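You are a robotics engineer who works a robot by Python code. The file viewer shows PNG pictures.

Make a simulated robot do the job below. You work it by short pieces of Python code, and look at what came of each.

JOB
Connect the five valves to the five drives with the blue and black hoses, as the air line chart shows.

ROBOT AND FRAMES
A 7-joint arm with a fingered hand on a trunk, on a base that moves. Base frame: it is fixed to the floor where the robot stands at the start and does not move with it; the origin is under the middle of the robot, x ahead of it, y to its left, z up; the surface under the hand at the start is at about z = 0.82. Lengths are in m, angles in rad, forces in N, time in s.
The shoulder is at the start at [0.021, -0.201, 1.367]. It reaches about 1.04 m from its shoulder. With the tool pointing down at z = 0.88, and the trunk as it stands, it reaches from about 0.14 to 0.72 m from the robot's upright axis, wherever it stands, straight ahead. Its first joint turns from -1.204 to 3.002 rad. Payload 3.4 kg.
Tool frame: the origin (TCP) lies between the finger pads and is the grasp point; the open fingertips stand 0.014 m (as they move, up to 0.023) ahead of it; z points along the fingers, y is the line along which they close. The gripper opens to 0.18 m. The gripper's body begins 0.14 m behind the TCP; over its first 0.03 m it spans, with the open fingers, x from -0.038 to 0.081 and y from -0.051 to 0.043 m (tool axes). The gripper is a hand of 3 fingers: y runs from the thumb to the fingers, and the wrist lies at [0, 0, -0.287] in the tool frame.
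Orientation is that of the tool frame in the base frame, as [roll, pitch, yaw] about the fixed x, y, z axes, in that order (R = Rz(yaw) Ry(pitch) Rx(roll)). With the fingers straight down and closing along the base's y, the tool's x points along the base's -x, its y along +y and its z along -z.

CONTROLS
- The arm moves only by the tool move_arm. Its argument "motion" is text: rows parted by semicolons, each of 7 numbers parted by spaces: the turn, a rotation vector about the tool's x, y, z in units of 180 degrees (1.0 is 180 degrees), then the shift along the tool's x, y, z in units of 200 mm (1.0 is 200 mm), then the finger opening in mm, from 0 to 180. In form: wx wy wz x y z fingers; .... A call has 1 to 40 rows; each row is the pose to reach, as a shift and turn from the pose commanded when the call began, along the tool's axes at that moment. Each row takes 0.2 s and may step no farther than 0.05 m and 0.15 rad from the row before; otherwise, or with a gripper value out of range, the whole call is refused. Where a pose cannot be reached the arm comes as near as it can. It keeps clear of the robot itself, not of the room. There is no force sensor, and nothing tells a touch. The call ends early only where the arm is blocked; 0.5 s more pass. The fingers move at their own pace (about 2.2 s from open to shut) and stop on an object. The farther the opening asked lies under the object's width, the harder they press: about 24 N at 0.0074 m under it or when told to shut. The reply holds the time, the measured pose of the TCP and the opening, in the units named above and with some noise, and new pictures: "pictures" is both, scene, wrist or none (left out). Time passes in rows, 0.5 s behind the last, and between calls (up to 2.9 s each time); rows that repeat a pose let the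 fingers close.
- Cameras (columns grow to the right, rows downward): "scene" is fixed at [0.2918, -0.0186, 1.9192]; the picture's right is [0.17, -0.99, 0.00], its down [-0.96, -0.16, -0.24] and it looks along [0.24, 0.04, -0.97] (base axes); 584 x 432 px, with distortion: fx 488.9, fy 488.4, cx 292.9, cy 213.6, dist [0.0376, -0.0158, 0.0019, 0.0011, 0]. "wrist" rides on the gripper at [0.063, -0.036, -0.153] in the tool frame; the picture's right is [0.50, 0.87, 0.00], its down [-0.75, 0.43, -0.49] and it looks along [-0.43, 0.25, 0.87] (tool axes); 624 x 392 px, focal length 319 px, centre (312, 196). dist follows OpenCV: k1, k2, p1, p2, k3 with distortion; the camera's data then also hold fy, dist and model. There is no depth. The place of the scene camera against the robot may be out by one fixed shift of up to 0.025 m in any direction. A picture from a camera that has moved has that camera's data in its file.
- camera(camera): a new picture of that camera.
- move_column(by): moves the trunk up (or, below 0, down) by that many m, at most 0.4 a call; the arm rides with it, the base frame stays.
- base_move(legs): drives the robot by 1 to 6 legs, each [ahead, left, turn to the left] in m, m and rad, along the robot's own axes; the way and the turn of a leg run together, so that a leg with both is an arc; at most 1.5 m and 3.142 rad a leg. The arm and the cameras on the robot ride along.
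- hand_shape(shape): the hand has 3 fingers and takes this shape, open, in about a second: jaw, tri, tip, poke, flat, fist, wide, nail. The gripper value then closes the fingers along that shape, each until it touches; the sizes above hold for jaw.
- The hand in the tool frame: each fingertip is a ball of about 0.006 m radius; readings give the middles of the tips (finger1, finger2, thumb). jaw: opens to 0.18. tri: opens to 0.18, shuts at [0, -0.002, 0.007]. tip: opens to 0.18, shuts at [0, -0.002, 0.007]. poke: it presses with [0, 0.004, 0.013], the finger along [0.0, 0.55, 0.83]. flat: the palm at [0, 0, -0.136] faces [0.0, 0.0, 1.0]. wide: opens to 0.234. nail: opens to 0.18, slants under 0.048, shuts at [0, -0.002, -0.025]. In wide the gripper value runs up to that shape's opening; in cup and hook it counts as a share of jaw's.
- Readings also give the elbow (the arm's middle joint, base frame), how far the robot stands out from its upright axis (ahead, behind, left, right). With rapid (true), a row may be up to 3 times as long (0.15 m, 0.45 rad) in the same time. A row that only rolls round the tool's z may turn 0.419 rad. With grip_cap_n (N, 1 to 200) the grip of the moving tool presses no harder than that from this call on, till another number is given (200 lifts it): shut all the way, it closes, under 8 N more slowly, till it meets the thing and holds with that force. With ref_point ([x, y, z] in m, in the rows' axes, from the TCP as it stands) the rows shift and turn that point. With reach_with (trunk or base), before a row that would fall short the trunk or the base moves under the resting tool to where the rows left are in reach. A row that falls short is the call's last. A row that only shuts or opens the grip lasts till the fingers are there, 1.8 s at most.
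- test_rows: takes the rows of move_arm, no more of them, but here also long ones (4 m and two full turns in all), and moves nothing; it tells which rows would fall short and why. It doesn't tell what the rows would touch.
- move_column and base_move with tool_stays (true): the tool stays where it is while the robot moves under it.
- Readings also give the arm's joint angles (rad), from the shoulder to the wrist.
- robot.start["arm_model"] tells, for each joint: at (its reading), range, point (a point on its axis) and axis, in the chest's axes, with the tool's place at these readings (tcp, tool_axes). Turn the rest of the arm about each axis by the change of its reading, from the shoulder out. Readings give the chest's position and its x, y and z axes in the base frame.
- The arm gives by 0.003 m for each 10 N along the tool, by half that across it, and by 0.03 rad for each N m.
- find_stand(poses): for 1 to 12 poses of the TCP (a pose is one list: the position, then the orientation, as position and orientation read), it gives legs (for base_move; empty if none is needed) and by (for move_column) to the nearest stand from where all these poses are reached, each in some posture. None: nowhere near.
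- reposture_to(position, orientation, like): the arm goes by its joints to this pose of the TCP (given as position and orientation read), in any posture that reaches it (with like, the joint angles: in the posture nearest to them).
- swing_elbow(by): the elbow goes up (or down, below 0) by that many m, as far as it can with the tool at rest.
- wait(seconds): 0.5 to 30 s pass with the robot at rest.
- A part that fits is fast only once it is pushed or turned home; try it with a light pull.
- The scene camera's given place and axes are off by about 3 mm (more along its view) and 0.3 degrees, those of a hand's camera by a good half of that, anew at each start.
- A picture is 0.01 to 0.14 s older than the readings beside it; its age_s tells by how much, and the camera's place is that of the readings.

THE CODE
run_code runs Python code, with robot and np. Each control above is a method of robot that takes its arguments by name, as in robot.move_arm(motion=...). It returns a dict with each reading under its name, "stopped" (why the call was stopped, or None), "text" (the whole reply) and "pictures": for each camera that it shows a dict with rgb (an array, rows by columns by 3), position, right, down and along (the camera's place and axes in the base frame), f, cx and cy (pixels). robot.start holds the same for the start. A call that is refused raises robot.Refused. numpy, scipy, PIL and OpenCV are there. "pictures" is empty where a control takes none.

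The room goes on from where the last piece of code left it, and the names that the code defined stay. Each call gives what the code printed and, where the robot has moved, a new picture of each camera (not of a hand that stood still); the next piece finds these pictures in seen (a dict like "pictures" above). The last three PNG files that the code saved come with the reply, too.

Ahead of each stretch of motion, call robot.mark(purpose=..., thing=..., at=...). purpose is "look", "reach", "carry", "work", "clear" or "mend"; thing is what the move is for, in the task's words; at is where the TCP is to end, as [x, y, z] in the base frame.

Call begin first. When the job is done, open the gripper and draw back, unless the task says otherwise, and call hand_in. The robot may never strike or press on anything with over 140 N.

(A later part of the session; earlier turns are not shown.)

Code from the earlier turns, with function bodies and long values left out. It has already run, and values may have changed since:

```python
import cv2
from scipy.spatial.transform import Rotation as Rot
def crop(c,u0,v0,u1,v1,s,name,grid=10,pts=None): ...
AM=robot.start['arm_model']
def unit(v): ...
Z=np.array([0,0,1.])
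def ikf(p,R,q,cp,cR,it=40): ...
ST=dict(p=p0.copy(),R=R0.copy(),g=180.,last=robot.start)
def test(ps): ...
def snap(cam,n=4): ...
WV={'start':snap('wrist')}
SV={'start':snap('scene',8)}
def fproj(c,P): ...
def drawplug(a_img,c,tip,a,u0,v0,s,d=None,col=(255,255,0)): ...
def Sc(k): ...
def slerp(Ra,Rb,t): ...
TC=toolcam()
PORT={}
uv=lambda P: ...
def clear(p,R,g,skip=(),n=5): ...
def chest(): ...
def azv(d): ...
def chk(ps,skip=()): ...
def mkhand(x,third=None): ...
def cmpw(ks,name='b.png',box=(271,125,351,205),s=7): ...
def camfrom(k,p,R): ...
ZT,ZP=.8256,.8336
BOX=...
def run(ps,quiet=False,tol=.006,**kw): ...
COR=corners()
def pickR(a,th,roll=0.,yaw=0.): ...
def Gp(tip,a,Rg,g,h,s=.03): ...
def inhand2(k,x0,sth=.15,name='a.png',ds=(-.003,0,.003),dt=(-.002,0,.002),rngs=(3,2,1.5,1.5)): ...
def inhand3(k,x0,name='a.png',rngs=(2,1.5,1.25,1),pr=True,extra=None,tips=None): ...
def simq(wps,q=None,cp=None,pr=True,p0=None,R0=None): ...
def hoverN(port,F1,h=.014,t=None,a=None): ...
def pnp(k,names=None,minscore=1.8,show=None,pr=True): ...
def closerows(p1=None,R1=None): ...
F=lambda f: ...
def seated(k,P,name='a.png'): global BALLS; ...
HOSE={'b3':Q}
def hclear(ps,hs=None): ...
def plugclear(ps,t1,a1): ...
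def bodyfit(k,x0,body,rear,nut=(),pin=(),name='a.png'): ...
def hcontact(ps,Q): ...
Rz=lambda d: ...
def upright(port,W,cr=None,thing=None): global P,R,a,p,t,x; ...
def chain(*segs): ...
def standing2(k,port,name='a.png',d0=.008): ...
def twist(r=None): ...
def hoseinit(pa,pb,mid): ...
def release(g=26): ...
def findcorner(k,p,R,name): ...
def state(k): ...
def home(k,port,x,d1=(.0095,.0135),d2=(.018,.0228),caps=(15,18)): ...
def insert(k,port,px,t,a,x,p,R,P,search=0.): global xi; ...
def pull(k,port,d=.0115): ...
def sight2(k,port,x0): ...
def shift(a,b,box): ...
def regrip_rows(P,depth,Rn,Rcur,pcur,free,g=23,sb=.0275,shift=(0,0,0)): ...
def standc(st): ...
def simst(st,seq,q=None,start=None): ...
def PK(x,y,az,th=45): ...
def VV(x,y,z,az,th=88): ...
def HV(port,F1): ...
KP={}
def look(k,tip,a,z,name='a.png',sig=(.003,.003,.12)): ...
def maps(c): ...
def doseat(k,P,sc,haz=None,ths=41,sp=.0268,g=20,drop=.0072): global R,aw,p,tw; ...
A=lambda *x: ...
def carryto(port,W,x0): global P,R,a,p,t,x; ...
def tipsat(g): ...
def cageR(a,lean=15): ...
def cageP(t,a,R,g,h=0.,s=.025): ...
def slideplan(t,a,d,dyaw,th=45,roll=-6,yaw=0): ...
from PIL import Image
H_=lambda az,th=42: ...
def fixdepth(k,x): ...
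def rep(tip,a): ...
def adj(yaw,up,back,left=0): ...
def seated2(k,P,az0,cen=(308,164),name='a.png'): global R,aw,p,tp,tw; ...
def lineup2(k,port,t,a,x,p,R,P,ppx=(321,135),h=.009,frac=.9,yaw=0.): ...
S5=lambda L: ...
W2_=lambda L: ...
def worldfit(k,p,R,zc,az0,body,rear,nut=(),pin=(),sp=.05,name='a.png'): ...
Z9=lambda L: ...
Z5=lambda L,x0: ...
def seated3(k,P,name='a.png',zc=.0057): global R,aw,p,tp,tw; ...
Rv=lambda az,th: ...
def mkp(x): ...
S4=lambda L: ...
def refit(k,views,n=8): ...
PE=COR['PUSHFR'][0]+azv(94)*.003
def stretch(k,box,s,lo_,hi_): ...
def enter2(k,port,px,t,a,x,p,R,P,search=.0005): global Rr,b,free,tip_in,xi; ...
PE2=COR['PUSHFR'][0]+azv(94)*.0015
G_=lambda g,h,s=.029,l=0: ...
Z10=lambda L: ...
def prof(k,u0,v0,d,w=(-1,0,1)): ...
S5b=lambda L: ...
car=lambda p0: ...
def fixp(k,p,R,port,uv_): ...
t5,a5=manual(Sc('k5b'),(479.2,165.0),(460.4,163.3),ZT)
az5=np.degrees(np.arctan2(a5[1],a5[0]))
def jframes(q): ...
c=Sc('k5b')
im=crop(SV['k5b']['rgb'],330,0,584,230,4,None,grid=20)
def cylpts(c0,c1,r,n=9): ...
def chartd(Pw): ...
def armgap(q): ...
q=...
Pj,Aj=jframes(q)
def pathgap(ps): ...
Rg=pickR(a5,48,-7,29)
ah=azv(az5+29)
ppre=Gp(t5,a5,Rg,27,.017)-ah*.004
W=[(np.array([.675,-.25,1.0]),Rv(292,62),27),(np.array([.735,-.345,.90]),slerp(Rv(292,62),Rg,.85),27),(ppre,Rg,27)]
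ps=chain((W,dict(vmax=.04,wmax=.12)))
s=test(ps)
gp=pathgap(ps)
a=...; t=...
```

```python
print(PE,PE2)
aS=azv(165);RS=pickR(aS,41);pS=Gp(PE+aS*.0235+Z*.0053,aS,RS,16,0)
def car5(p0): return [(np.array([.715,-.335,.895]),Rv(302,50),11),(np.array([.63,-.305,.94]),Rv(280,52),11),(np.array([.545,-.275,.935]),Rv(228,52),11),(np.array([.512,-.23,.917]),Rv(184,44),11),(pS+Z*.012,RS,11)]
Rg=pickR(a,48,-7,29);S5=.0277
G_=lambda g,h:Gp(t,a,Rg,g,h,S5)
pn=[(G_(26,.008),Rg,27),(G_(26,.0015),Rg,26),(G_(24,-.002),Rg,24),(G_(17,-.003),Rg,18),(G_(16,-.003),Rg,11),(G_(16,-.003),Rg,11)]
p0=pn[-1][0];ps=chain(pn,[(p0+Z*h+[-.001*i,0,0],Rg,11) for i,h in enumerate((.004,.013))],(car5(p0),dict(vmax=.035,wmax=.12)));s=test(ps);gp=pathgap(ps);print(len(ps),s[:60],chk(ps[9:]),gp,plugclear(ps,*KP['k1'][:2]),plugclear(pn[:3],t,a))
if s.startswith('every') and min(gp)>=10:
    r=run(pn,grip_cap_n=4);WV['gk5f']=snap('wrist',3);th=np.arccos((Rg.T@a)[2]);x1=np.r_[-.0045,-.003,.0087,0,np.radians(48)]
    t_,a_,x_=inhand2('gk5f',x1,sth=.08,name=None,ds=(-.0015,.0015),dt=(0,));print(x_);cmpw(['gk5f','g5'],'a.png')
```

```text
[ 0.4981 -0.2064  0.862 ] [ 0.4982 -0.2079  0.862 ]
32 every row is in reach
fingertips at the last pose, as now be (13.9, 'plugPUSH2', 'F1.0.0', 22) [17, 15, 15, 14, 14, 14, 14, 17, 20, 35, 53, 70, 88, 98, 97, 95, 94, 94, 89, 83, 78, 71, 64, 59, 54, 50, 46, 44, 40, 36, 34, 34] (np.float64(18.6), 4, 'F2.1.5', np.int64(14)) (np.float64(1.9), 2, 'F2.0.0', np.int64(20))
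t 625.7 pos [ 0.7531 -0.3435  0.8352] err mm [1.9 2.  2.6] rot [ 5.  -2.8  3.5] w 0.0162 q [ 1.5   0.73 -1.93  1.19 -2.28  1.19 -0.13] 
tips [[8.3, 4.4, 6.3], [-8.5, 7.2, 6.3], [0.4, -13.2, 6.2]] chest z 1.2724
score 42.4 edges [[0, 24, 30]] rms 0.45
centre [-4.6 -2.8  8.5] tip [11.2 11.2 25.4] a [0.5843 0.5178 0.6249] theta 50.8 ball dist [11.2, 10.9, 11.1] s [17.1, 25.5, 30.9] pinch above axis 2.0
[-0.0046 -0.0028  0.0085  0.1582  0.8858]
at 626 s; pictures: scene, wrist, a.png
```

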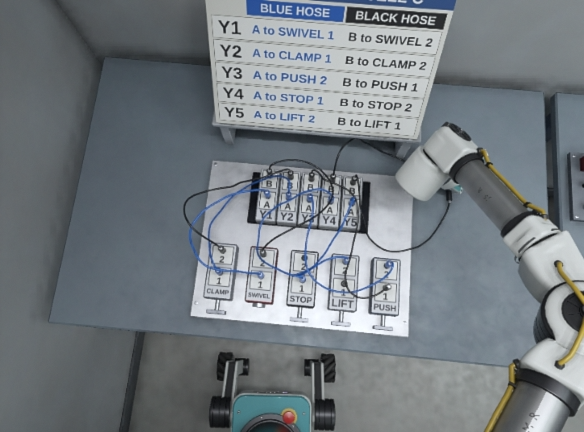

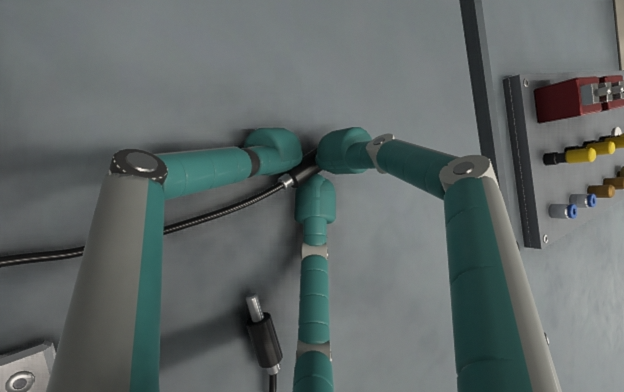

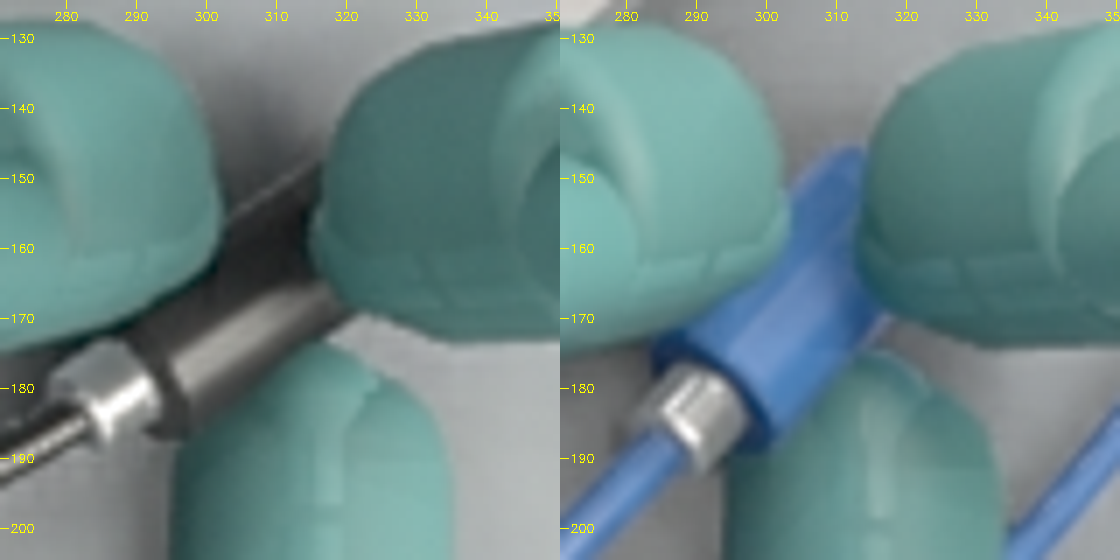

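```python
robot.mark(purpose='carry',thing='black plug of the Y4B hose',at=ps[-1][0].tolist())
r=run(ps[len(pn):]);WV['ak5f']=snap('wrist');tipT,aT,xh=inhand2('ak5f',x_,sth=.08,name=None);p,R,obs=pnp('ak5f',minscore=1.5);cmpw(['gk5f','ak5f'],'a.png',s=6);print(xh)
```

```text
t 631.8 pos [ 0.5073 -0.2076  0.8909] err mm [2.3 0.7 1.3] rot [ 4.   1.6 -5. ] w 0.0122 q [ 1.41  0.66 -1.92  0.73 -0.96  1.94  1.48] 
tips [[6.6, 3.9, 6.1], [-8.5, 7.2, 6.3], [0.3, -13.0, 6.7]] chest z 1.2674
score 31.6 edges [[0, 29, 19]] rms 0.53
centre [-7.  -4.4  9.2] tip [10.3  9.3 24.7] a [0.64   0.5089 0.5757] theta 54.6 ball dist [11.8, 11.6, 11.5] s [15.8, 23.7, 28.1] pinch above axis 4.1
rings [] res None vs cmd [1.2 0.7 0.5] [ 3.1  0.5 -3.7]
[-0.007  -0.0044  0.0092  0.1216  0.9522]
at 632 s; pictures: scene, wrist, a.png
```

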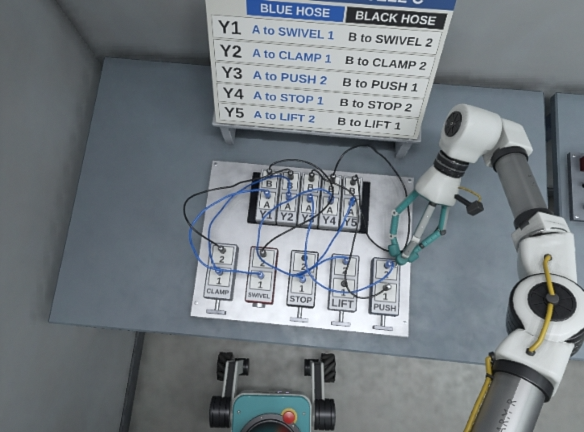

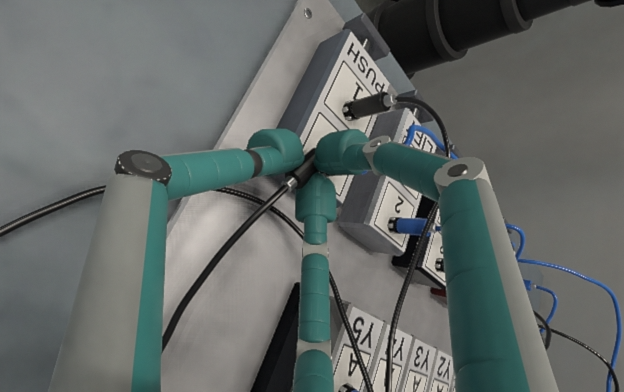

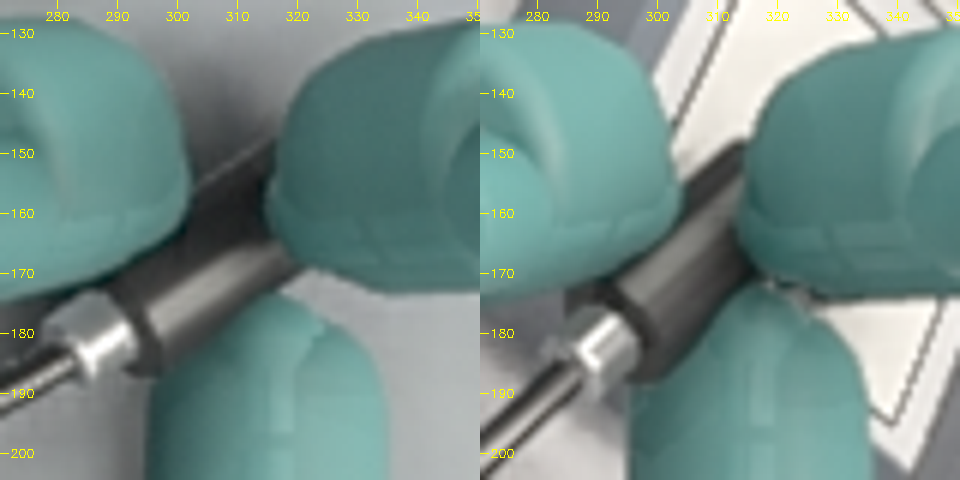

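```python
print([k for k in WV if k.startswith('a') or k.startswith('s')])
t_,a_,y=fixdepth('ak5f',xh);print(y)
ims=[]
for th0 in (.75,.85,.95):
    tt,aa,xx=inhand2('ak5f',np.r_[-.005,-.003,.0087,0.05,th0],sth=.08,name=None);fixdepth('ak5f',xx)
im=crop(np.clip((WV['ak5f']['f32']/255)**.7*300,0,255).astype(np.uint8),276,134,336,200,11,None,grid=10);im2=im.copy();drawplug(im2,TC,t_,a_,276,134,11)
Image.fromarray(np.hstack([im,im2])).save('a.png')
cmpw([k for k in('ak4f','ak5b','ak3f') if k in WV]+['ak5f'],'b.png',s=5)
```

```text
['start', 's3', 's3b', 's3c', 's3d', 'a5', 's5', 'a5f', 's5f', 'a4', 's4', 'a4f', 's4f', 'a3', 'a3f', 's3f', 'ab2', 'sb2', 'ab2f', 'sb2f', 'ab2g', 'sb2g', 'ab1', 'sb1', 'ab1f', 'sb1f', 's2', 'ak2', 'sk2', 'ak2f', 'sk2f', 'ak4', 'sk4', 'ak4f', 'sk4f', 'ak3', 'sk3', 'ak3g', 'sk3g', 's6', 'ak5', 'ak5b', 'sk5b', 'ak5f']
depth -0.4 dist [11.4, 11.5, 11.3] s [15.7, 23.5, 28.0]
[-0.0069 -0.0045  0.0088  0.1216  0.9522]
score 44.1 edges [[0, 31, 29]] rms 0.53
centre [-4.2 -2.2  7.9] tip [11.4  8.2 27.4] a [0.5755 0.3872 0.7204] theta 43.8 ball dist [10.2, 10.5, 11.5] s [19.7, 27.0, 29.5] pinch above axis 0.8
depth 1.4 dist [11.3, 10.3, 11.9] s [20.4, 27.7, 30.1]
score 42.8 edges [[0, 28, 27]] rms 0.47
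centre [-3.5 -2.3  7.2] tip [13.4  8.3 25.5] a [0.6229 0.3899 0.6782] theta 47.3 ball dist [8.8, 10.8, 11.2] s [19.1, 27.0, 29.2] pinch above axis -0.1
depth 3.0 dist [11.3, 10.3, 12.2] s [20.4, 28.4, 30.5]
score 43.7 edges [[0, 28, 27]] rms 0.53
centre [-3.3 -2.2  6.9] tip [13.9  8.4 24.8] a [0.636  0.3947 0.6631] theta 48.4 ball dist [8.4, 10.8, 11.1] s [18.8, 27.0, 29.1] pinch above axis -0.4
depth 3.5 dist [11.3, 10.2, 12.3] s [20.3, 28.5, 30.6]
at 632 s; pictures: a.png, b.png
```

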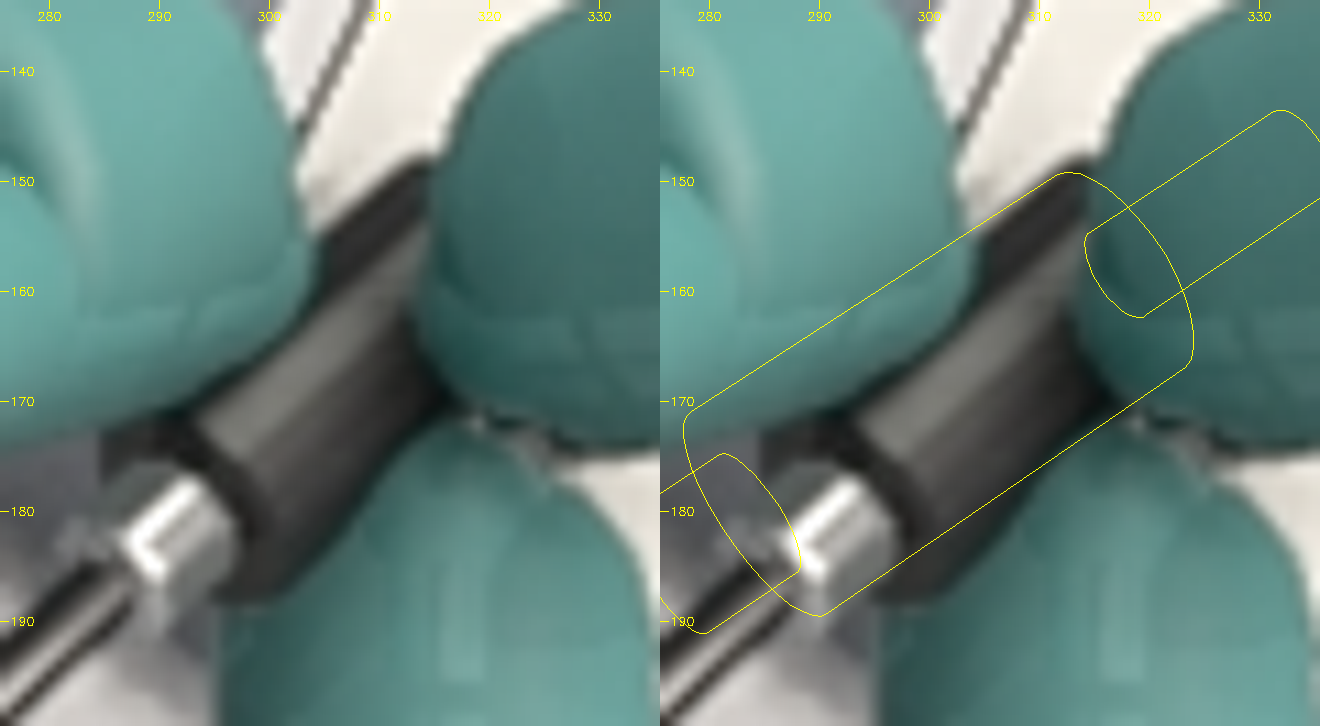

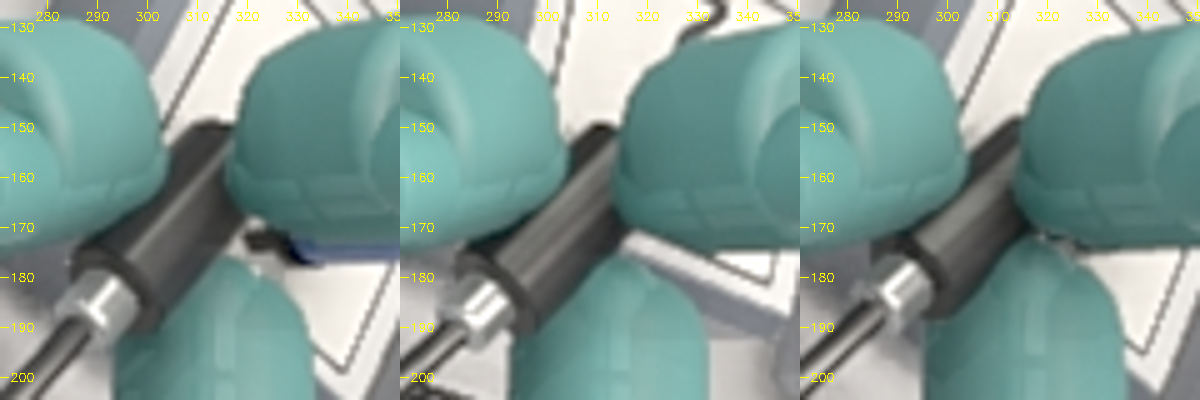

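```python
tt,aa,xx=inhand2('ak5f',np.r_[-.005,-.003,.0087,0.05,.75],sth=.08,name=None);tipT,aT,xh=fixdepth('ak5f',xx)
print(BOX['PUSH'],COR.keys() if isinstance(COR,dict) else COR)
def drawbox(k,p,R,name,box,s):
    im=crop(WV[k]['rgb'],*box,s,None,grid=10);c=camfrom(k,p,R);b_=BOX[name];M=np.array([uv(e) for e in np.eye(3)])-uv(np.zeros(3));o=uv(np.zeros(3))
    Q=np.array([[b_[0],b_[2],b_[5]],[b_[1],b_[2],b_[5]],[b_[1],b_[3],b_[5]],[b_[0],b_[3],b_[5]]]);Qw=(Q-o)@np.linalg.inv(M)
    u=fproj(c,Qw);cv2.polylines(im,[np.round((u-box[:2]+.5)*s).astype(np.int32)],True,(255,0,0),1)
    u=fproj(c,PE)[0];cv2.circle(im,tuple(np.round((u-box[:2]+.5)*s).astype(int)),3,(0,255,0),-1);return im
ims=[]
for k in('ak4f','ak5f'):
    p_,R_,_=pnp(k,minscore=1.5);ims.append(drawbox(k,p_,R_,'PUSH',(270,20,400,220),5))
Image.fromarray(np.hstack(ims)).save('a.png')
```

```text
score 44.1 edges [[0, 31, 29]] rms 0.53
centre [-4.2 -2.2  7.9] tip [11.4  8.2 27.4] a [0.5755 0.3872 0.7204] theta 43.8 ball dist [10.2, 10.5, 11.5] s [19.7, 27.0, 29.5] pinch above axis 0.8
depth 1.4 dist [11.3, 10.3, 11.9] s [20.4, 27.7, 30.1]
(np.float64(0.3638037773557667), np.float64(0.4823037773557667), np.float64(-0.24395774686450664), np.float64(-0.18595774686450664), 0.8, 0.862) dict_keys(['CLAMPNR', 'CLAMPFR', 'CLAMPFL', 'CLAMPNL', 'SWIVELNR', 'SWIVELFR', 'SWIVELFL', 'SWIVELNL', 'STOPNR', 'STOPFR', 'STOPFL', 'STOPNL', 'LIFTNR', 'LIFTFR', 'LIFTFL', 'LIFTNL', 'PUSHNR', 'PUSHFR', 'PUSHFL', 'PUSHNL', 'valvesNR', 'valvesFR', 'valvesFL', 'valvesNL', 'plateNR', 'plateFR', 'plateFL', 'plateNL'])
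rings [] res None vs cmd [ 1.6  1.3 -0.9] [ 2.3  0.8 -3.3]
rings [] res None vs cmd [1.2 0.7 0.5] [ 3.1  0.5 -3.7]
at 632 s; pictures: a.png
```

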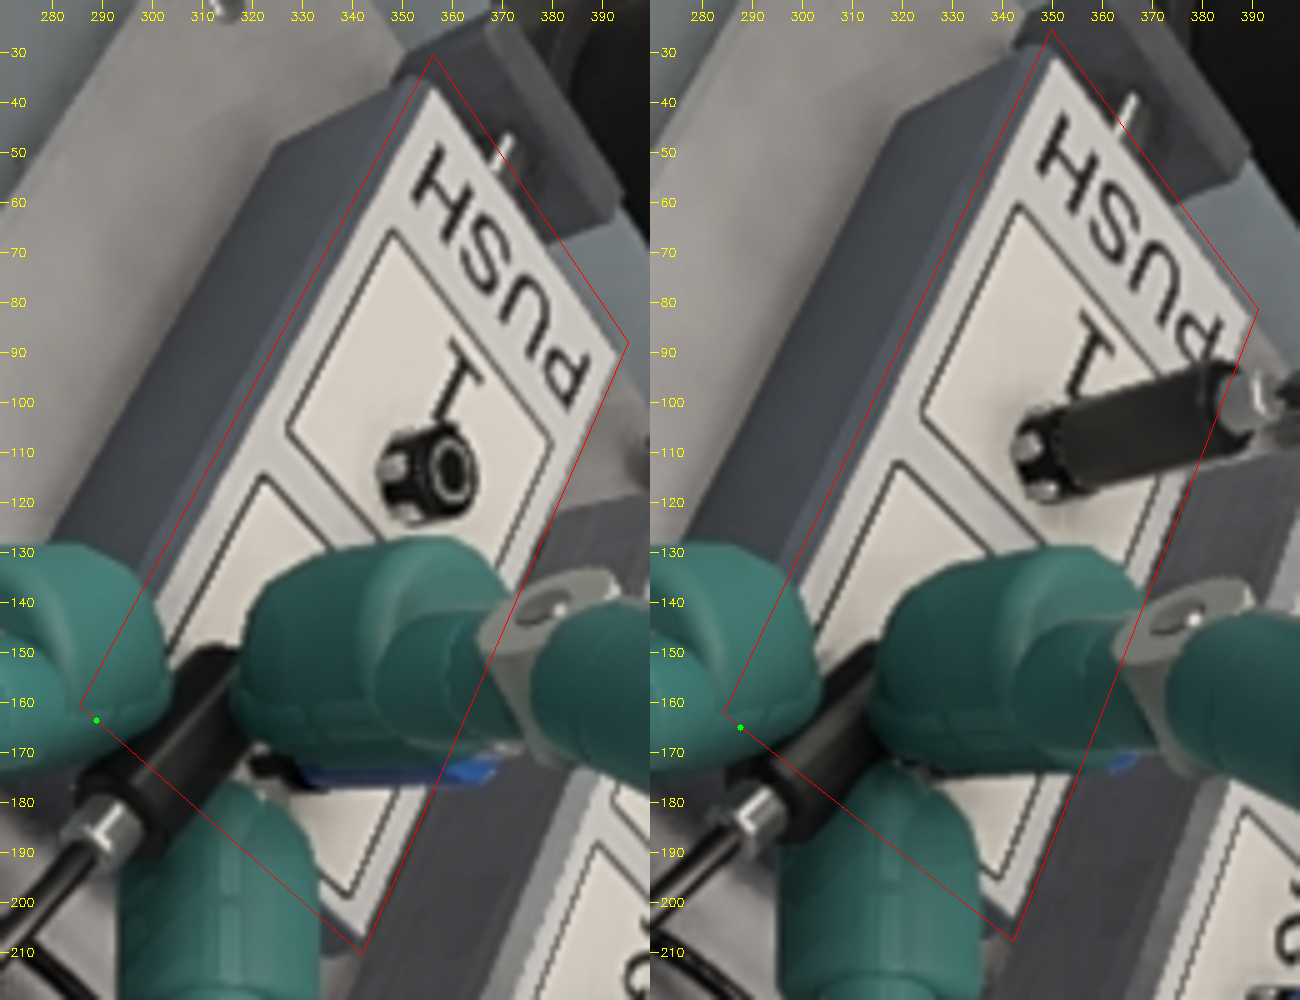

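```python
p,R,_=pnp('ak5f',minscore=1.5)
ok=doseat('k5f',PE,.0225,166,sp=.0275,drop=.0078);print(ok)
cmpw(['sk4f','sk5b','sk3','sk5f'],'b.png',s=4)
```

```text
rings [] res None vs cmd [1.2 0.7 0.5] [ 3.1  0.5 -3.7]
hand az 166 plug [-0.96  0.28  0.05] pinch s 28.9 back -2.4
every row is in reach [(3.4, 'PUSH', 'F2.0.0'), (12.6, 'plugPUSH2', 'F1.0.3'), (12.8, 'fPUSH2', 'F1.0.0')]
t 633.4 pos [ 0.5047 -0.209   0.8718] err mm [2.5 0.2 2.7] rot [ 0.1  0.8 -4.3] w 0.0203 q [ 1.39  0.64 -1.93  0.7  -0.97  1.92  1.45] 
tips [[12.8, 8.4, 7.5], [-10.4, 9.0, 6.1], [-0.2, -14.4, 7.1]] chest z 1.2674
rings [] res None vs cmd [1.7 0.1 2.9] [ 0.3  0.4 -3.9]
score 27.1 az 165.6 hand az 166.1 pitch 0.4 support s,left [25.9 -0.1] balls s,left,up [[16.3, 0.3, 10.9], [30.4, -11.9, -3.1], [31.7, 13.5, -5.8]]
True
at 634 s; pictures: scene, wrist, a.png, b.png
```

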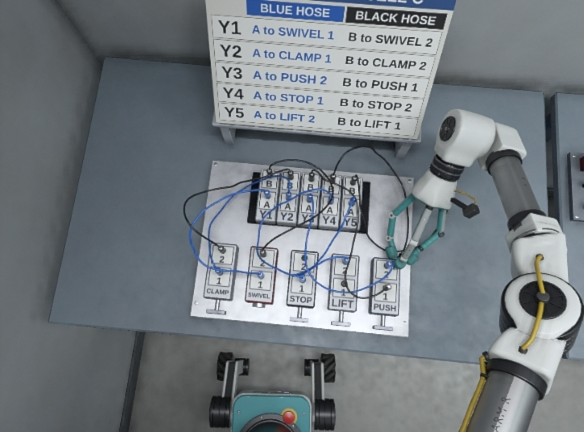

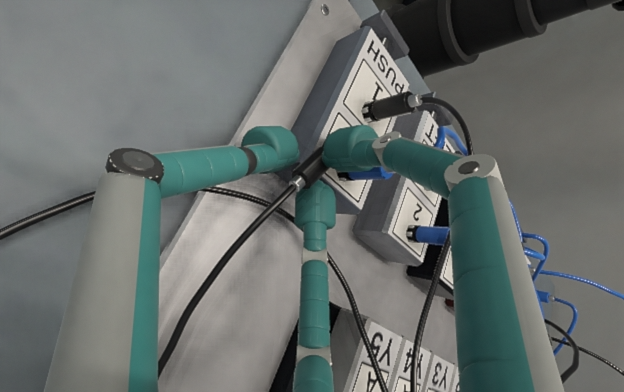

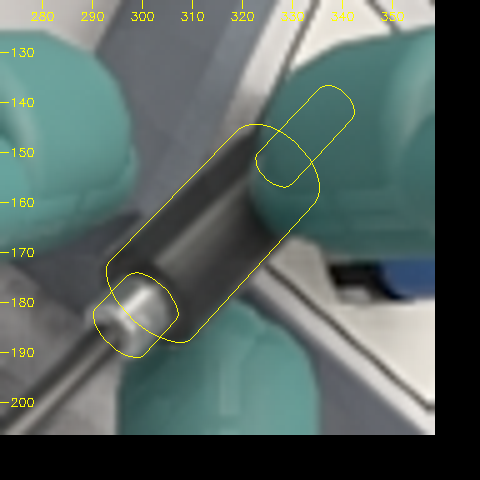

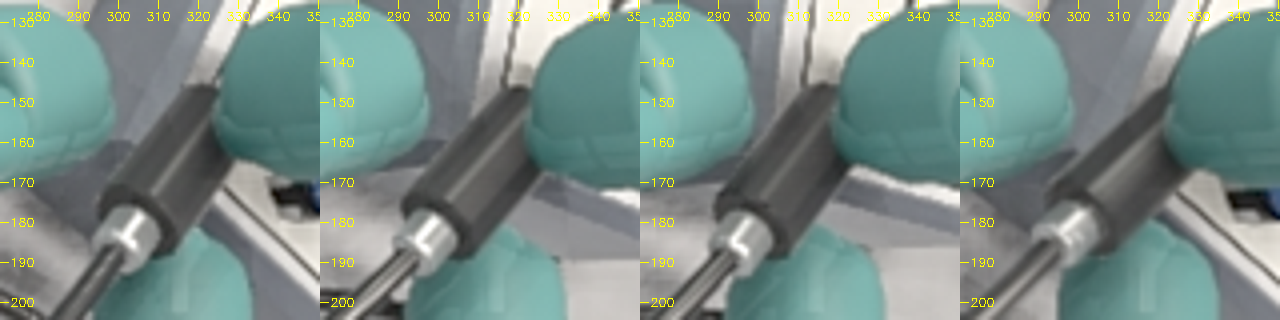

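```python
for k,P_ in (('sk4f',PE),('sk5b',PE2),('sk3',PE2),('sk2f',PE),('sk5f',PE)):
    print(k,np.round(WV[k]['tips']*1e3,1).tolist());seated(k,P_,name=None)
cmpw(['sk4f','sk5f'],'b.png',box=(280,130,345,205),s=9)
```

```text
sk4f [[11.6, 8.5, 6.4], [-13.1, 8.6, 6.8], [0.0, -15.1, 6.4]]
rings [] res None vs cmd [ 2.7 -0.1  1.5] [ 5.9  1.3 -0.4]
score 34.0 az 174.8 hand az 167.7 pitch 0.1 support s,left [25.4  0.2] balls s,left,up [[19.6, -1.1, 10.2], [34.7, -11.9, -6.1], [32.1, 15.1, -6.3]]
sk5b [[10.4, 7.0, 6.0], [-13.1, 7.6, 6.7], [0.0, -16.2, 7.5]]
rings [] res None vs cmd [3.2 1.8 2. ] [ 3.5  1.1 -0. ]
score 33.4 az 148.6 hand az 149.0 pitch 0.6 support s,left [22.9  3.7] balls s,left,up [[17.7, 0.0, 9.7], [30.4, -12.3, -5.8], [30.4, 14.9, -6.7]]
sk3 [[11.2, 4.6, 6.7], [-12.9, 7.5, 7.0], [-0.1, -14.9, 7.1]]
rings [] res None vs cmd [1.9 2.1 2.5] [ 5.5  0.4 -1.1]
score 30.7 az 146.6 hand az 143.7 pitch -0.4 support s,left [25.9  1.6] balls s,left,up [[17.5, 1.3, 10.1], [30.5, -12.7, -4.8], [29.3, 13.1, -5.1]]
sk2f [[14.9, 8.6, 8.4], [-14.6, 7.7, 7.0], [-0.2, -14.8, 6.4]]
rings [] res None vs cmd [2.1 1.3 2.3] [ 7.6 -4.7 -0.3]
score 39.3 az 116.7 hand az 127.6 pitch 0.3 support s,left [299.  101.2] balls s,left,up [[16.2, 3.9, 19.5], [31.3, -13.4, 1.0], [36.2, 12.8, 2.2]]
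sk5f [[12.8, 8.4, 7.5], [-10.4, 9.0, 6.1], [-0.2, -14.4, 7.1]]
rings [] res None vs cmd [1.7 0.1 2.9] [ 0.3  0.4 -3.9]
score 27.1 az 165.6 hand az 166.1 pitch 0.4 support s,left [25.9 -0.1] balls s,left,up [[16.3, 0.3, 10.9], [30.4, -11.9, -3.1], [31.7, 13.5, -5.8]]
at 634 s; pictures: b.png
```

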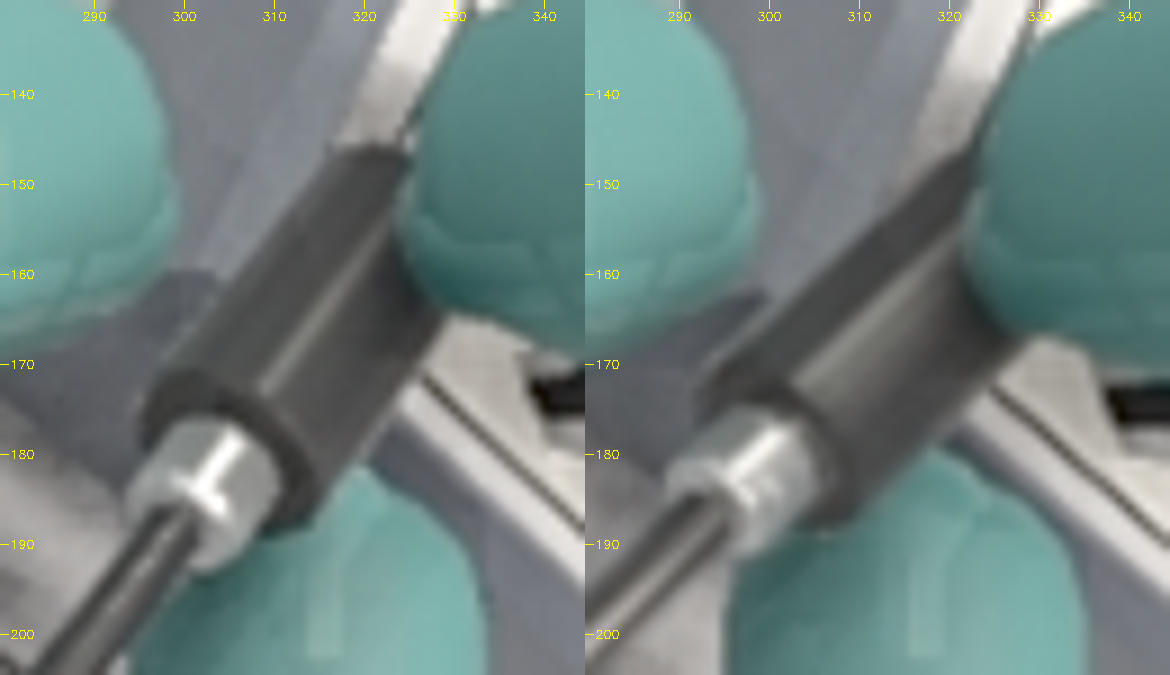

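```python
print({k:(type(v),np.shape(v)) for k,v in HOSE.items()})
SV['s5f']=snap('scene',8)
c=Sc('s5f');box=(240,160,420,320);s=6;im=crop(SV['s5f']['rgb'],*box,s,None,grid=20)
for k,H in HOSE.items():
    H=np.array(H);u=fproj(c,H);cv2.polylines(im,[np.round((u-box[:2]+.5)*s).astype(np.int32)],False,(255,0,0),1);j=len(H)//2;cv2.putText(im,k,tuple(np.round((u[j]-box[:2])*s).astype(int)),0,.6,(255,0,0),2)
Image.fromarray(im).save('a.png')
for k,H in HOSE.items():
    H=np.array(H)
    for port in('STOP2','LIFT1'):
        d=np.linalg.norm((H-PORT[port])[:,:2],axis=1);j=d.argmin()
        if d[j]<.05: print(k,port,np.round((H[j]-PORT[port])*1e3))
```

```text
{'b3': (<class 'numpy.ndarray'>, (240, 3)), 'b2': (<class 'numpy.ndarray'>, (240, 3)), 'b1': (<class 'numpy.ndarray'>, (240, 3)), 'b4': (<class 'numpy.ndarray'>, (240, 3)), 'b5': (<class 'numpy.ndarray'>, (240, 3)), 'k2': (<class 'numpy.ndarray'>, (240, 3)), 'k3': (<class 'numpy.ndarray'>, (240, 3))}
b3 STOP2 [-46.   5.  51.]
b4 STOP2 [ 0. -1. 55.]
b4 LIFT1 [-18.  -4.  31.]
b5 STOP2 [-12.  -9.  18.]
b5 LIFT1 [47.  3. 29.]
k3 LIFT1 [ 1. -2. 25.]
at 634 s; pictures: a.png
```

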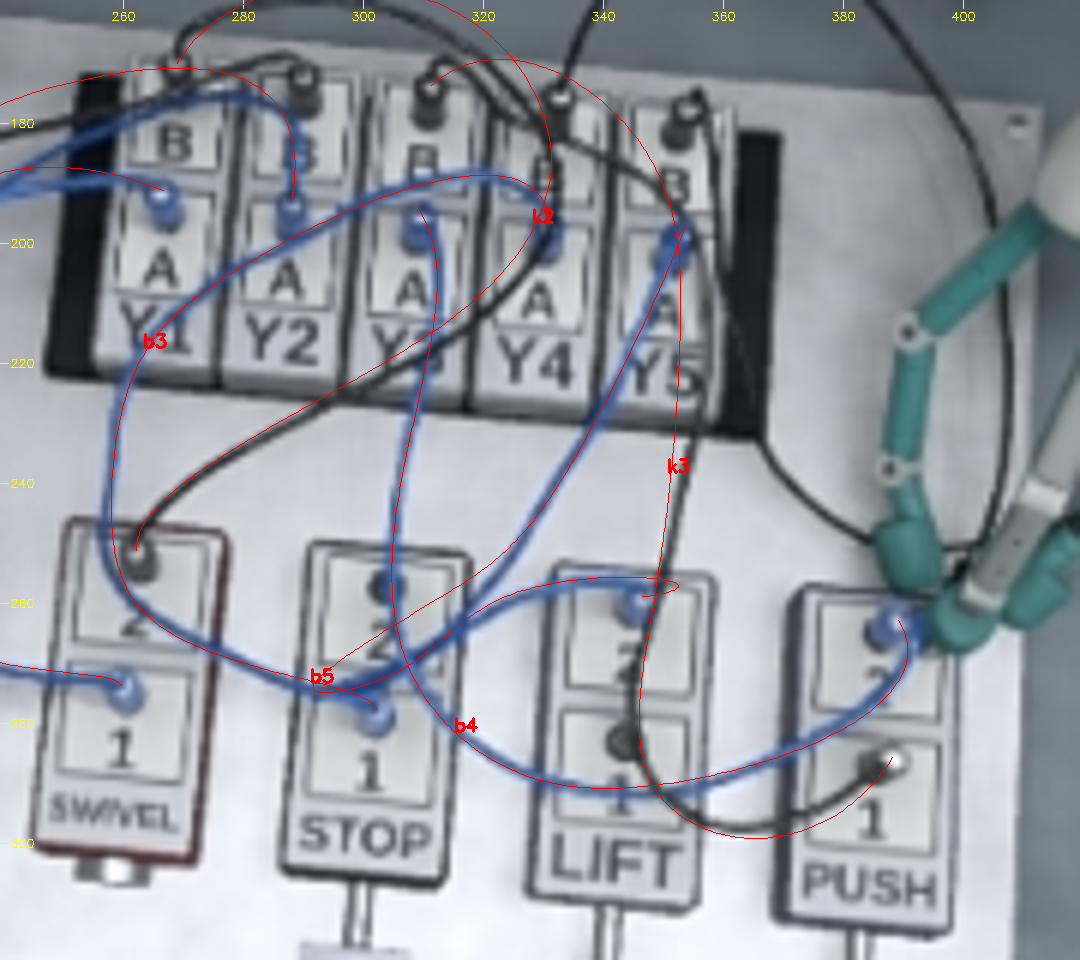

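```python
tg,ag=mkhand(np.array([0,0,.005,-.01,.27]))
p1=ST['p']-Z*.0012;cr=closerows(p1,ST['R'])
for F1 in (215,225,235,245,255):
    ph,Ri=hoverN('STOP2',F1,.016,tg,ag);off=azv(105)*.02
    W=[(np.array([.512,-.213,.93]),Rv(176,34),0),(np.array([.505,-.17,1.02]),slerp(Rv(176,34),Ri,.5),0),(ph+off+[0,-.04,.115],slerp(Rv(176,34),Ri,.95),0),(ph+off+Z*.07,Ri,0),(ph+off+Z*.008,Ri,0),(ph,Ri,0)]
    ps=chain(cr,(W,dict(vmax=.035,wmax=.12)));q,w=simq(W+[(ph-Z*.036,Ri,0)],pr=False)
    print(F1,len(ps),test(ps+[(ph-Z*.036,Ri,0)])[:60].split('\n')[0],np.round(q,2),round(w,2),chk(ps[len(cr):]),clear(ph-Z*.029,Ri,12,('fSTOP2','STOP'),2))
    print('   ',[(h[0],float(h[1]),h[2],h[3]) for h in hclear(ps[len(cr):]) if h[1]<10],[(h[0],float(h[1]),h[3]) for h in hclear([(ph-Z*.029,Ri,12)]) if h[1]<10])
```

```text
215 24 every row is in reach [ 1.73  0.75 -2.    2.   -1.83  1.03  1.9 ] 0.0 (-2.8, 'chart', 'body', 1) [(10.2, 'plugSTOP1', 'F1.0.8'), (19.9, 'fSTOP1', 'F1.0.5')]
    [('b4', -7.4, 17, 'T.0.5'), ('b5', -5.0, 18, 'F1.0.7')] [('b4', -1.3, 'F1.1.2'), ('b5', -2.9, 'F1.0.2')]
225 25 every row is in reach [ 1.71  0.79 -1.99  1.98 -1.78  1.    1.66] 0.0 (-2.8, 'chart', 'body', 1) [(16.9, 'plugSTOP1', 'F1.0.7'), (23.2, 'fSTOP1', 'F1.0.5')]
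    [('b4', -6.1, 18, 'T.0.5'), ('b5', -5.7, 19, 'F1.0.7')] [('b4', 6.5, 'F1.1.2'), ('b5', -1.5, 'F1.0.2')]
235 25 every row is in reach [ 1.69  0.81 -1.97  1.95 -1.72  0.98  1.4 ] 0.0 (-3.3, 'chart', 'body', 1) [(22.7, 'plugSTOP1', 'F1.0.7'), (26.6, 'fSTOP1', 'F1.0.3')]
    [('b4', -6.0, 18, 'F1.0.3'), ('b5', -4.8, 19, 'F1.0.8')] [('b4', 5.5, 'T.1.3'), ('b5', -1.1, 'F1.0.2')]
245 26 every row is in reach [ 1.67  0.83 -1.95  1.92 -1.66  0.98  1.15] 0.0 (-3.4, 'chart', 'body', 1) [(21.7, 'plugSTOP1', 'F2.0.8'), (29.8, 'fSTOP1', 'F1.0.2')]
    [('b4', -5.9, 20, 'T.0.8'), ('b5', -5.0, 19, 'F1.1.0')] [('b3', 5.6, 'F2.1.3'), ('b4', -1.3, 'T.1.5'), ('b5', -0.8, 'F1.0.3')]
255 27 every row is in reach [ 1.65  0.84 -1.94  1.88 -1.59  0.98  0.91] 0.0 (-3.5, 'chart', 'body', 1) [(16.2, 'plugSTOP1', 'F2.0.8'), (25.3, 'plugLIFT2', 'F1.1.5')]
    [('b4', -7.4, 21, 'T.0.8'), ('b5', -6.7, 20, 'F1.1.0'), ('k2', 9.6, 19, 'T.1.0')] [('b3', 2.0, 'F2.1.3'), ('b4', -8.3, 'T.1.5'), ('b5', -0.6, 'F1.0.3'), ('k2', 8.8, 'T.2.0')]
at 634 s; pictures: scene, wrist
```

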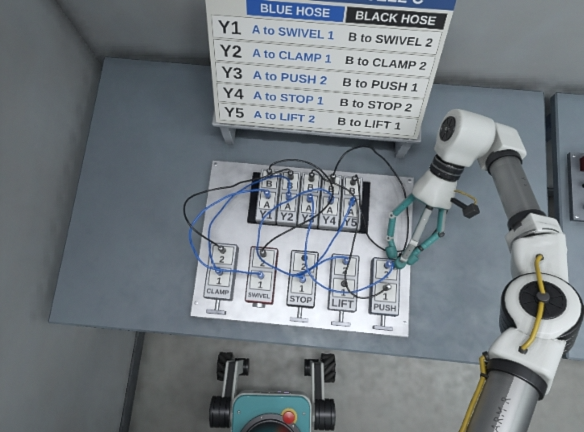

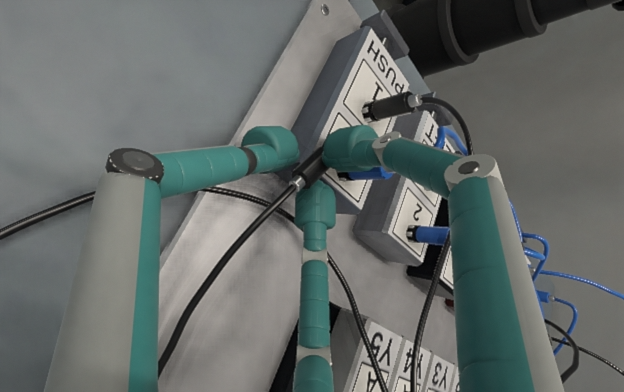

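```python
F1=232;ph,Ri=hoverN('STOP2',F1,.016,tg,ag);off=np.array([.014,-.019,0])
W=[(np.array([.512,-.212,.935]),Rv(174,52),0),(np.array([.512,-.17,1.02]),Rv(200,78),0),(ph+off+[.005,-.045,.125],slerp(Rv(200,78),Ri,.85),0),(ph+off+Z*.075,Ri,0),(ph+off+Z*.009,Ri,0),(ph,Ri,0)]
ps=chain(cr,(W,dict(vmax=.035,wmax=.12)));n=len(cr)
print(len(ps),test(ps+[(ph-Z*.036,Ri,0)])[:60].split('\n')[0],chk(ps[n:]),min(pathgap(ps)),[(h[0],float(h[1]),h[2],h[3]) for h in hclear(ps[n:]) if h[1]<10])
for k,H in HOSE.items():
    d=[np.linalg.norm(H[:,None]-(q+(tg-np.outer(np.linspace(0,.03,7),ag))@R_.T)[None],axis=2).min() for q,R_,g in ps[n:]]
    if min(d)<.02: print(k,round(min(d)*1e3,1),np.argmin(d))
print([np.round((q+R_@tg-PORT['STOP2'])*1e3).tolist() for q,R_,g in ps[-8:]])
```

```text
24 every row is in reach (17.1, 'plugPUSH2', 'F1.0.3', 0) 24 [('b4', -3.5, 17, 'F2.0.2'), ('b5', -5.7, 18, 'F1.0.8')]
b4 8.0 18
b5 14.7 17
[[21.0, -93.0, 135.0], [18.0, -73.0, 138.0], [16.0, -52.0, 126.0], [15.0, -29.0, 101.0], [14.0, -19.0, 71.0], [13.0, -18.0, 38.0], [7.0, -9.0, 20.0], [-0.0, -0.0, 16.0]]
at 634 s; pictures: scene, wrist
```

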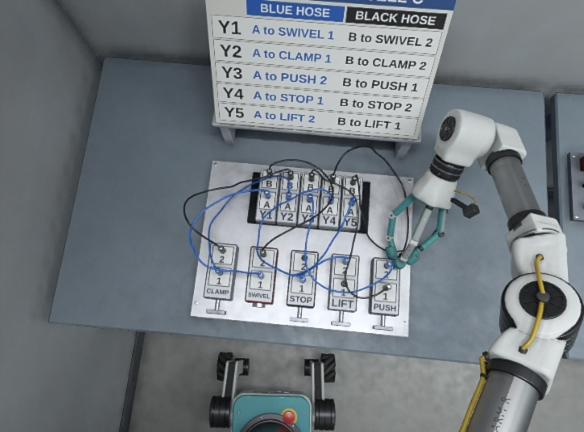

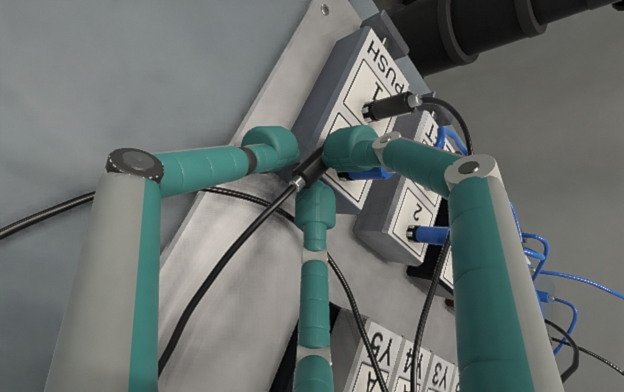

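```python
off=np.array([.013,-.022,0])
W=[(np.array([.512,-.212,.935]),Rv(174,52),0),(np.array([.512,-.17,1.02]),Rv(200,78),0),(ph+off+[.005,-.045,.125],slerp(Rv(200,78),Ri,.85),0),(ph+off+Z*.075,Ri,0),(ph+off+Z*.006,Ri,0),(ph,Ri,0)]
upright('STOP2',W,cr=cr,thing='black plug of the Y4B hose to STOP 2')
```

```text
24 every row is in reach
 (17.2, 'plugPUSH2', 'F1.0.3', 0) [0.876, 0.9, 0.919, 0.932, 0.946, 0.96, 0.974, 0.987, 0.992, 0.996, 1.0, 1.004, 1.006, 0.992, 0.966, 0.936, 0.903, 0.887, 0.884]
t 636.2 pos [ 0.5034 -0.209   0.8808] err mm [ 1.2  0.2 -0.1] rot [-1.3  0.1 -3. ] w 0.0164 q [ 1.4   0.66 -1.92  0.73 -0.98  1.93  1.47] 
tips [[9.5, 4.3, 6.6], [-9.6, 5.7, 7.1], [-0.7, -9.3, 4.8]] chest z 1.2674
closed [-0.0015 -0.0003  0.0067 -0.11    0.6295] 14.4 0.0164
CHECK GRIP
at 637 s; pictures: scene, wrist, a.png
```

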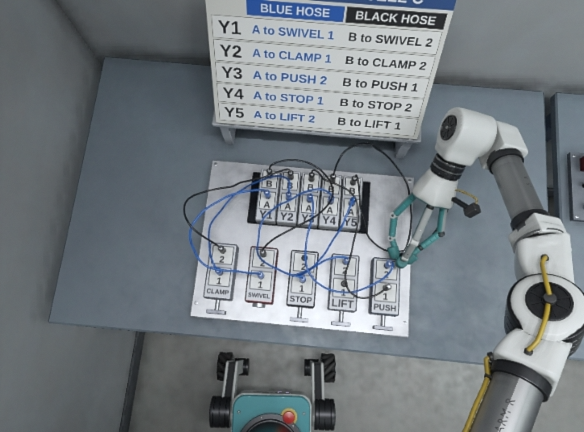

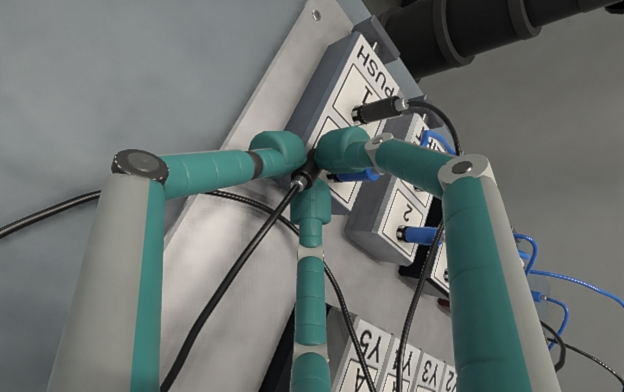

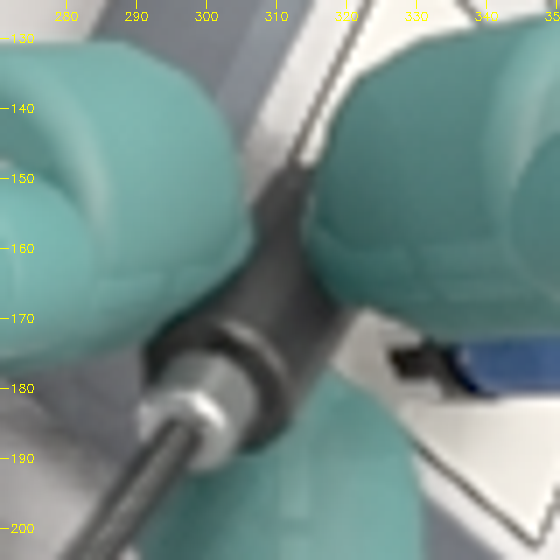

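```python
WV['c']=snap('wrist',8)
ims=[]
for x0 in ([-.0015,0,.005,0,.35],[-.002,-.001,.005,0,.5],[-.001,0,.004,-.03,.42]):
    t_,a_,x_,im=inhand3('c',np.array(x0),name=None,rngs=(2.5,1.5,1));print(np.round(x_,4))
    im=crop(np.clip((WV['c']['f32']/255)**.7*300,0,255).astype(np.uint8),286,138,330,198,10,None,grid=10);drawplug(im,TC,t_,a_,286,138,10);ims.append(im)
Image.fromarray(np.hstack(ims)).save('a.png')
```

```text
c n [0, 35, 37, 15] res [0.02, 0.02, -0.04] rms 0.65 tip [ 7.9  5.8 29.6] a [0.367 0.242 0.898] th 26.0 ball [10.7, 10.1, 8.5] s [20.4, 26.7, 29.1]
[-0.002  -0.0007  0.0053  0.0258  0.4539]
c n [0, 35, 19, 10] res [0.09, 0.34, -0.01] rms 0.56 tip [15.   5.8 27.5] a [0.614 0.224 0.756] th 40.4 ball [9.3, 9.3, 8.8] s [19.5, 30.6, 30.2]
[-0.0015 -0.0002  0.0071 -0.1138  0.7055]
c n [0, 36, 37, 15] res [0.01, 0.04, 0.0] rms 0.64 tip [ 8.5  5.9 29.6] a [0.384 0.241 0.891] th 26.9 ball [10.6, 10.1, 8.5] s [20.5, 27.0, 29.3]
[-0.0018 -0.0006  0.0055  0.0172  0.4702]
at 637 s; pictures: a.png
```

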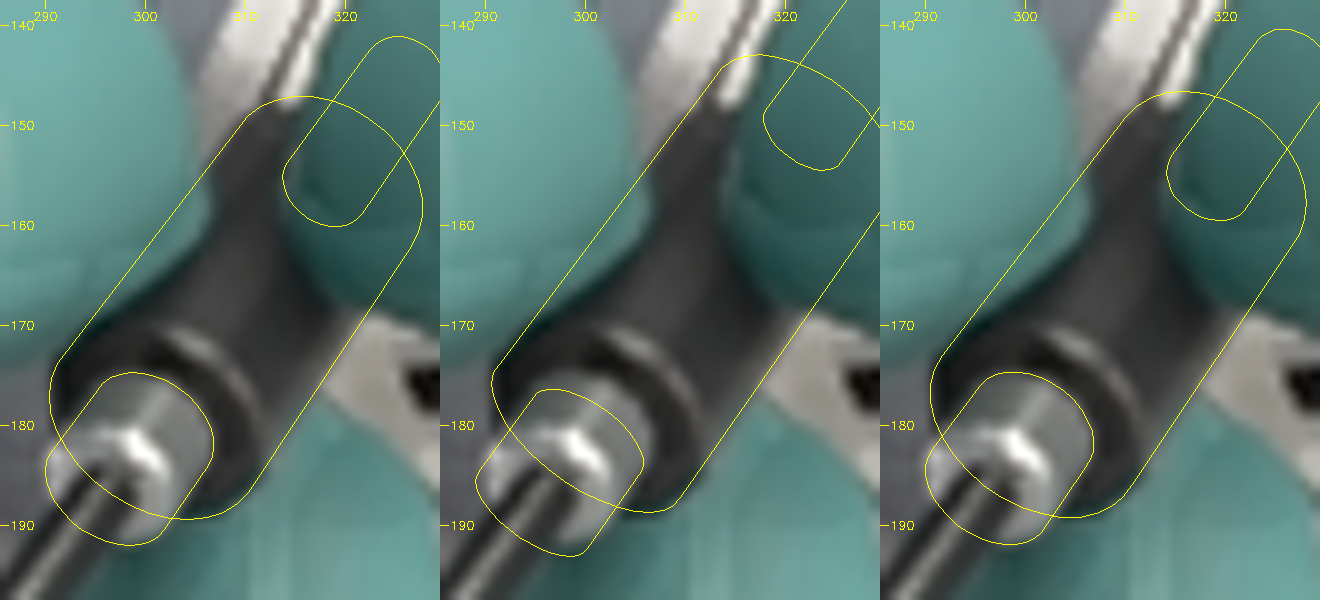

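```python
xc=np.array([-.001,-.0003,.0053,.02,.39]);tg,ag=mkhand(xc);ph,Ri=hoverN('STOP2',F1,.017,tg,ag)
W=[(np.array([.512,-.212,.935]),Rv(174,52),0),(np.array([.512,-.17,1.02]),Rv(200,80),0),(ph+off+[.005,-.045,.125],slerp(Rv(200,80),Ri,.85),0),(ph+off+Z*.075,Ri,0),(ph+off+Z*.006,Ri,0),(ph,Ri,0)]
print(clear(ph-Z*.03,Ri,12,('fSTOP2',),3))
carryto('STOP2',W,xc)
```

```text
[(9.9, 'STOP', 'F1.0.0'), (21.1, 'plugSTOP1', 'F1.0.7'), (23.9, 'fSTOP1', 'F1.0.5')]
20 every row is in reach
 (17.1, 'plugPUSH2', 'F1.0.3', 0)
t 641.2 pos [ 0.4668 -0.0095  0.9201] err mm [ 0.1 -0.3  1.2] rot [4.4 2.4 3.1] w 0.0156 q [ 1.63  0.92 -1.79  2.1  -1.86  1.05  1.54] 
tips [[8.0, 4.0, 5.4], [-10.3, 4.7, 6.4], [-0.1, -11.0, 4.7]] chest z 1.2626
h n [0, 31, 25, 16] res [0.15, -0.09, 0.14] rms 0.76 tip [ 4.5  5.2 30.4] a [0.232 0.24  0.943] th 18.8 ball [10.3, 10.5, 9.6] s [23.1, 26.2, 29.2]
score 25.2 tip px [322.2 148.5]
rings ['LIFT1'] res 0.1 vs cmd [-0.2 -0.8  1.1] [5.4 1.  2.4]
ring points 10 port shift mm [-0.11  0.35]
tip-port [ 0.3  2.  19. ] axis [-0.019  0.099 -0.995] port px [333.  131.7]
at 641 s; pictures: scene, wrist, a.png
```

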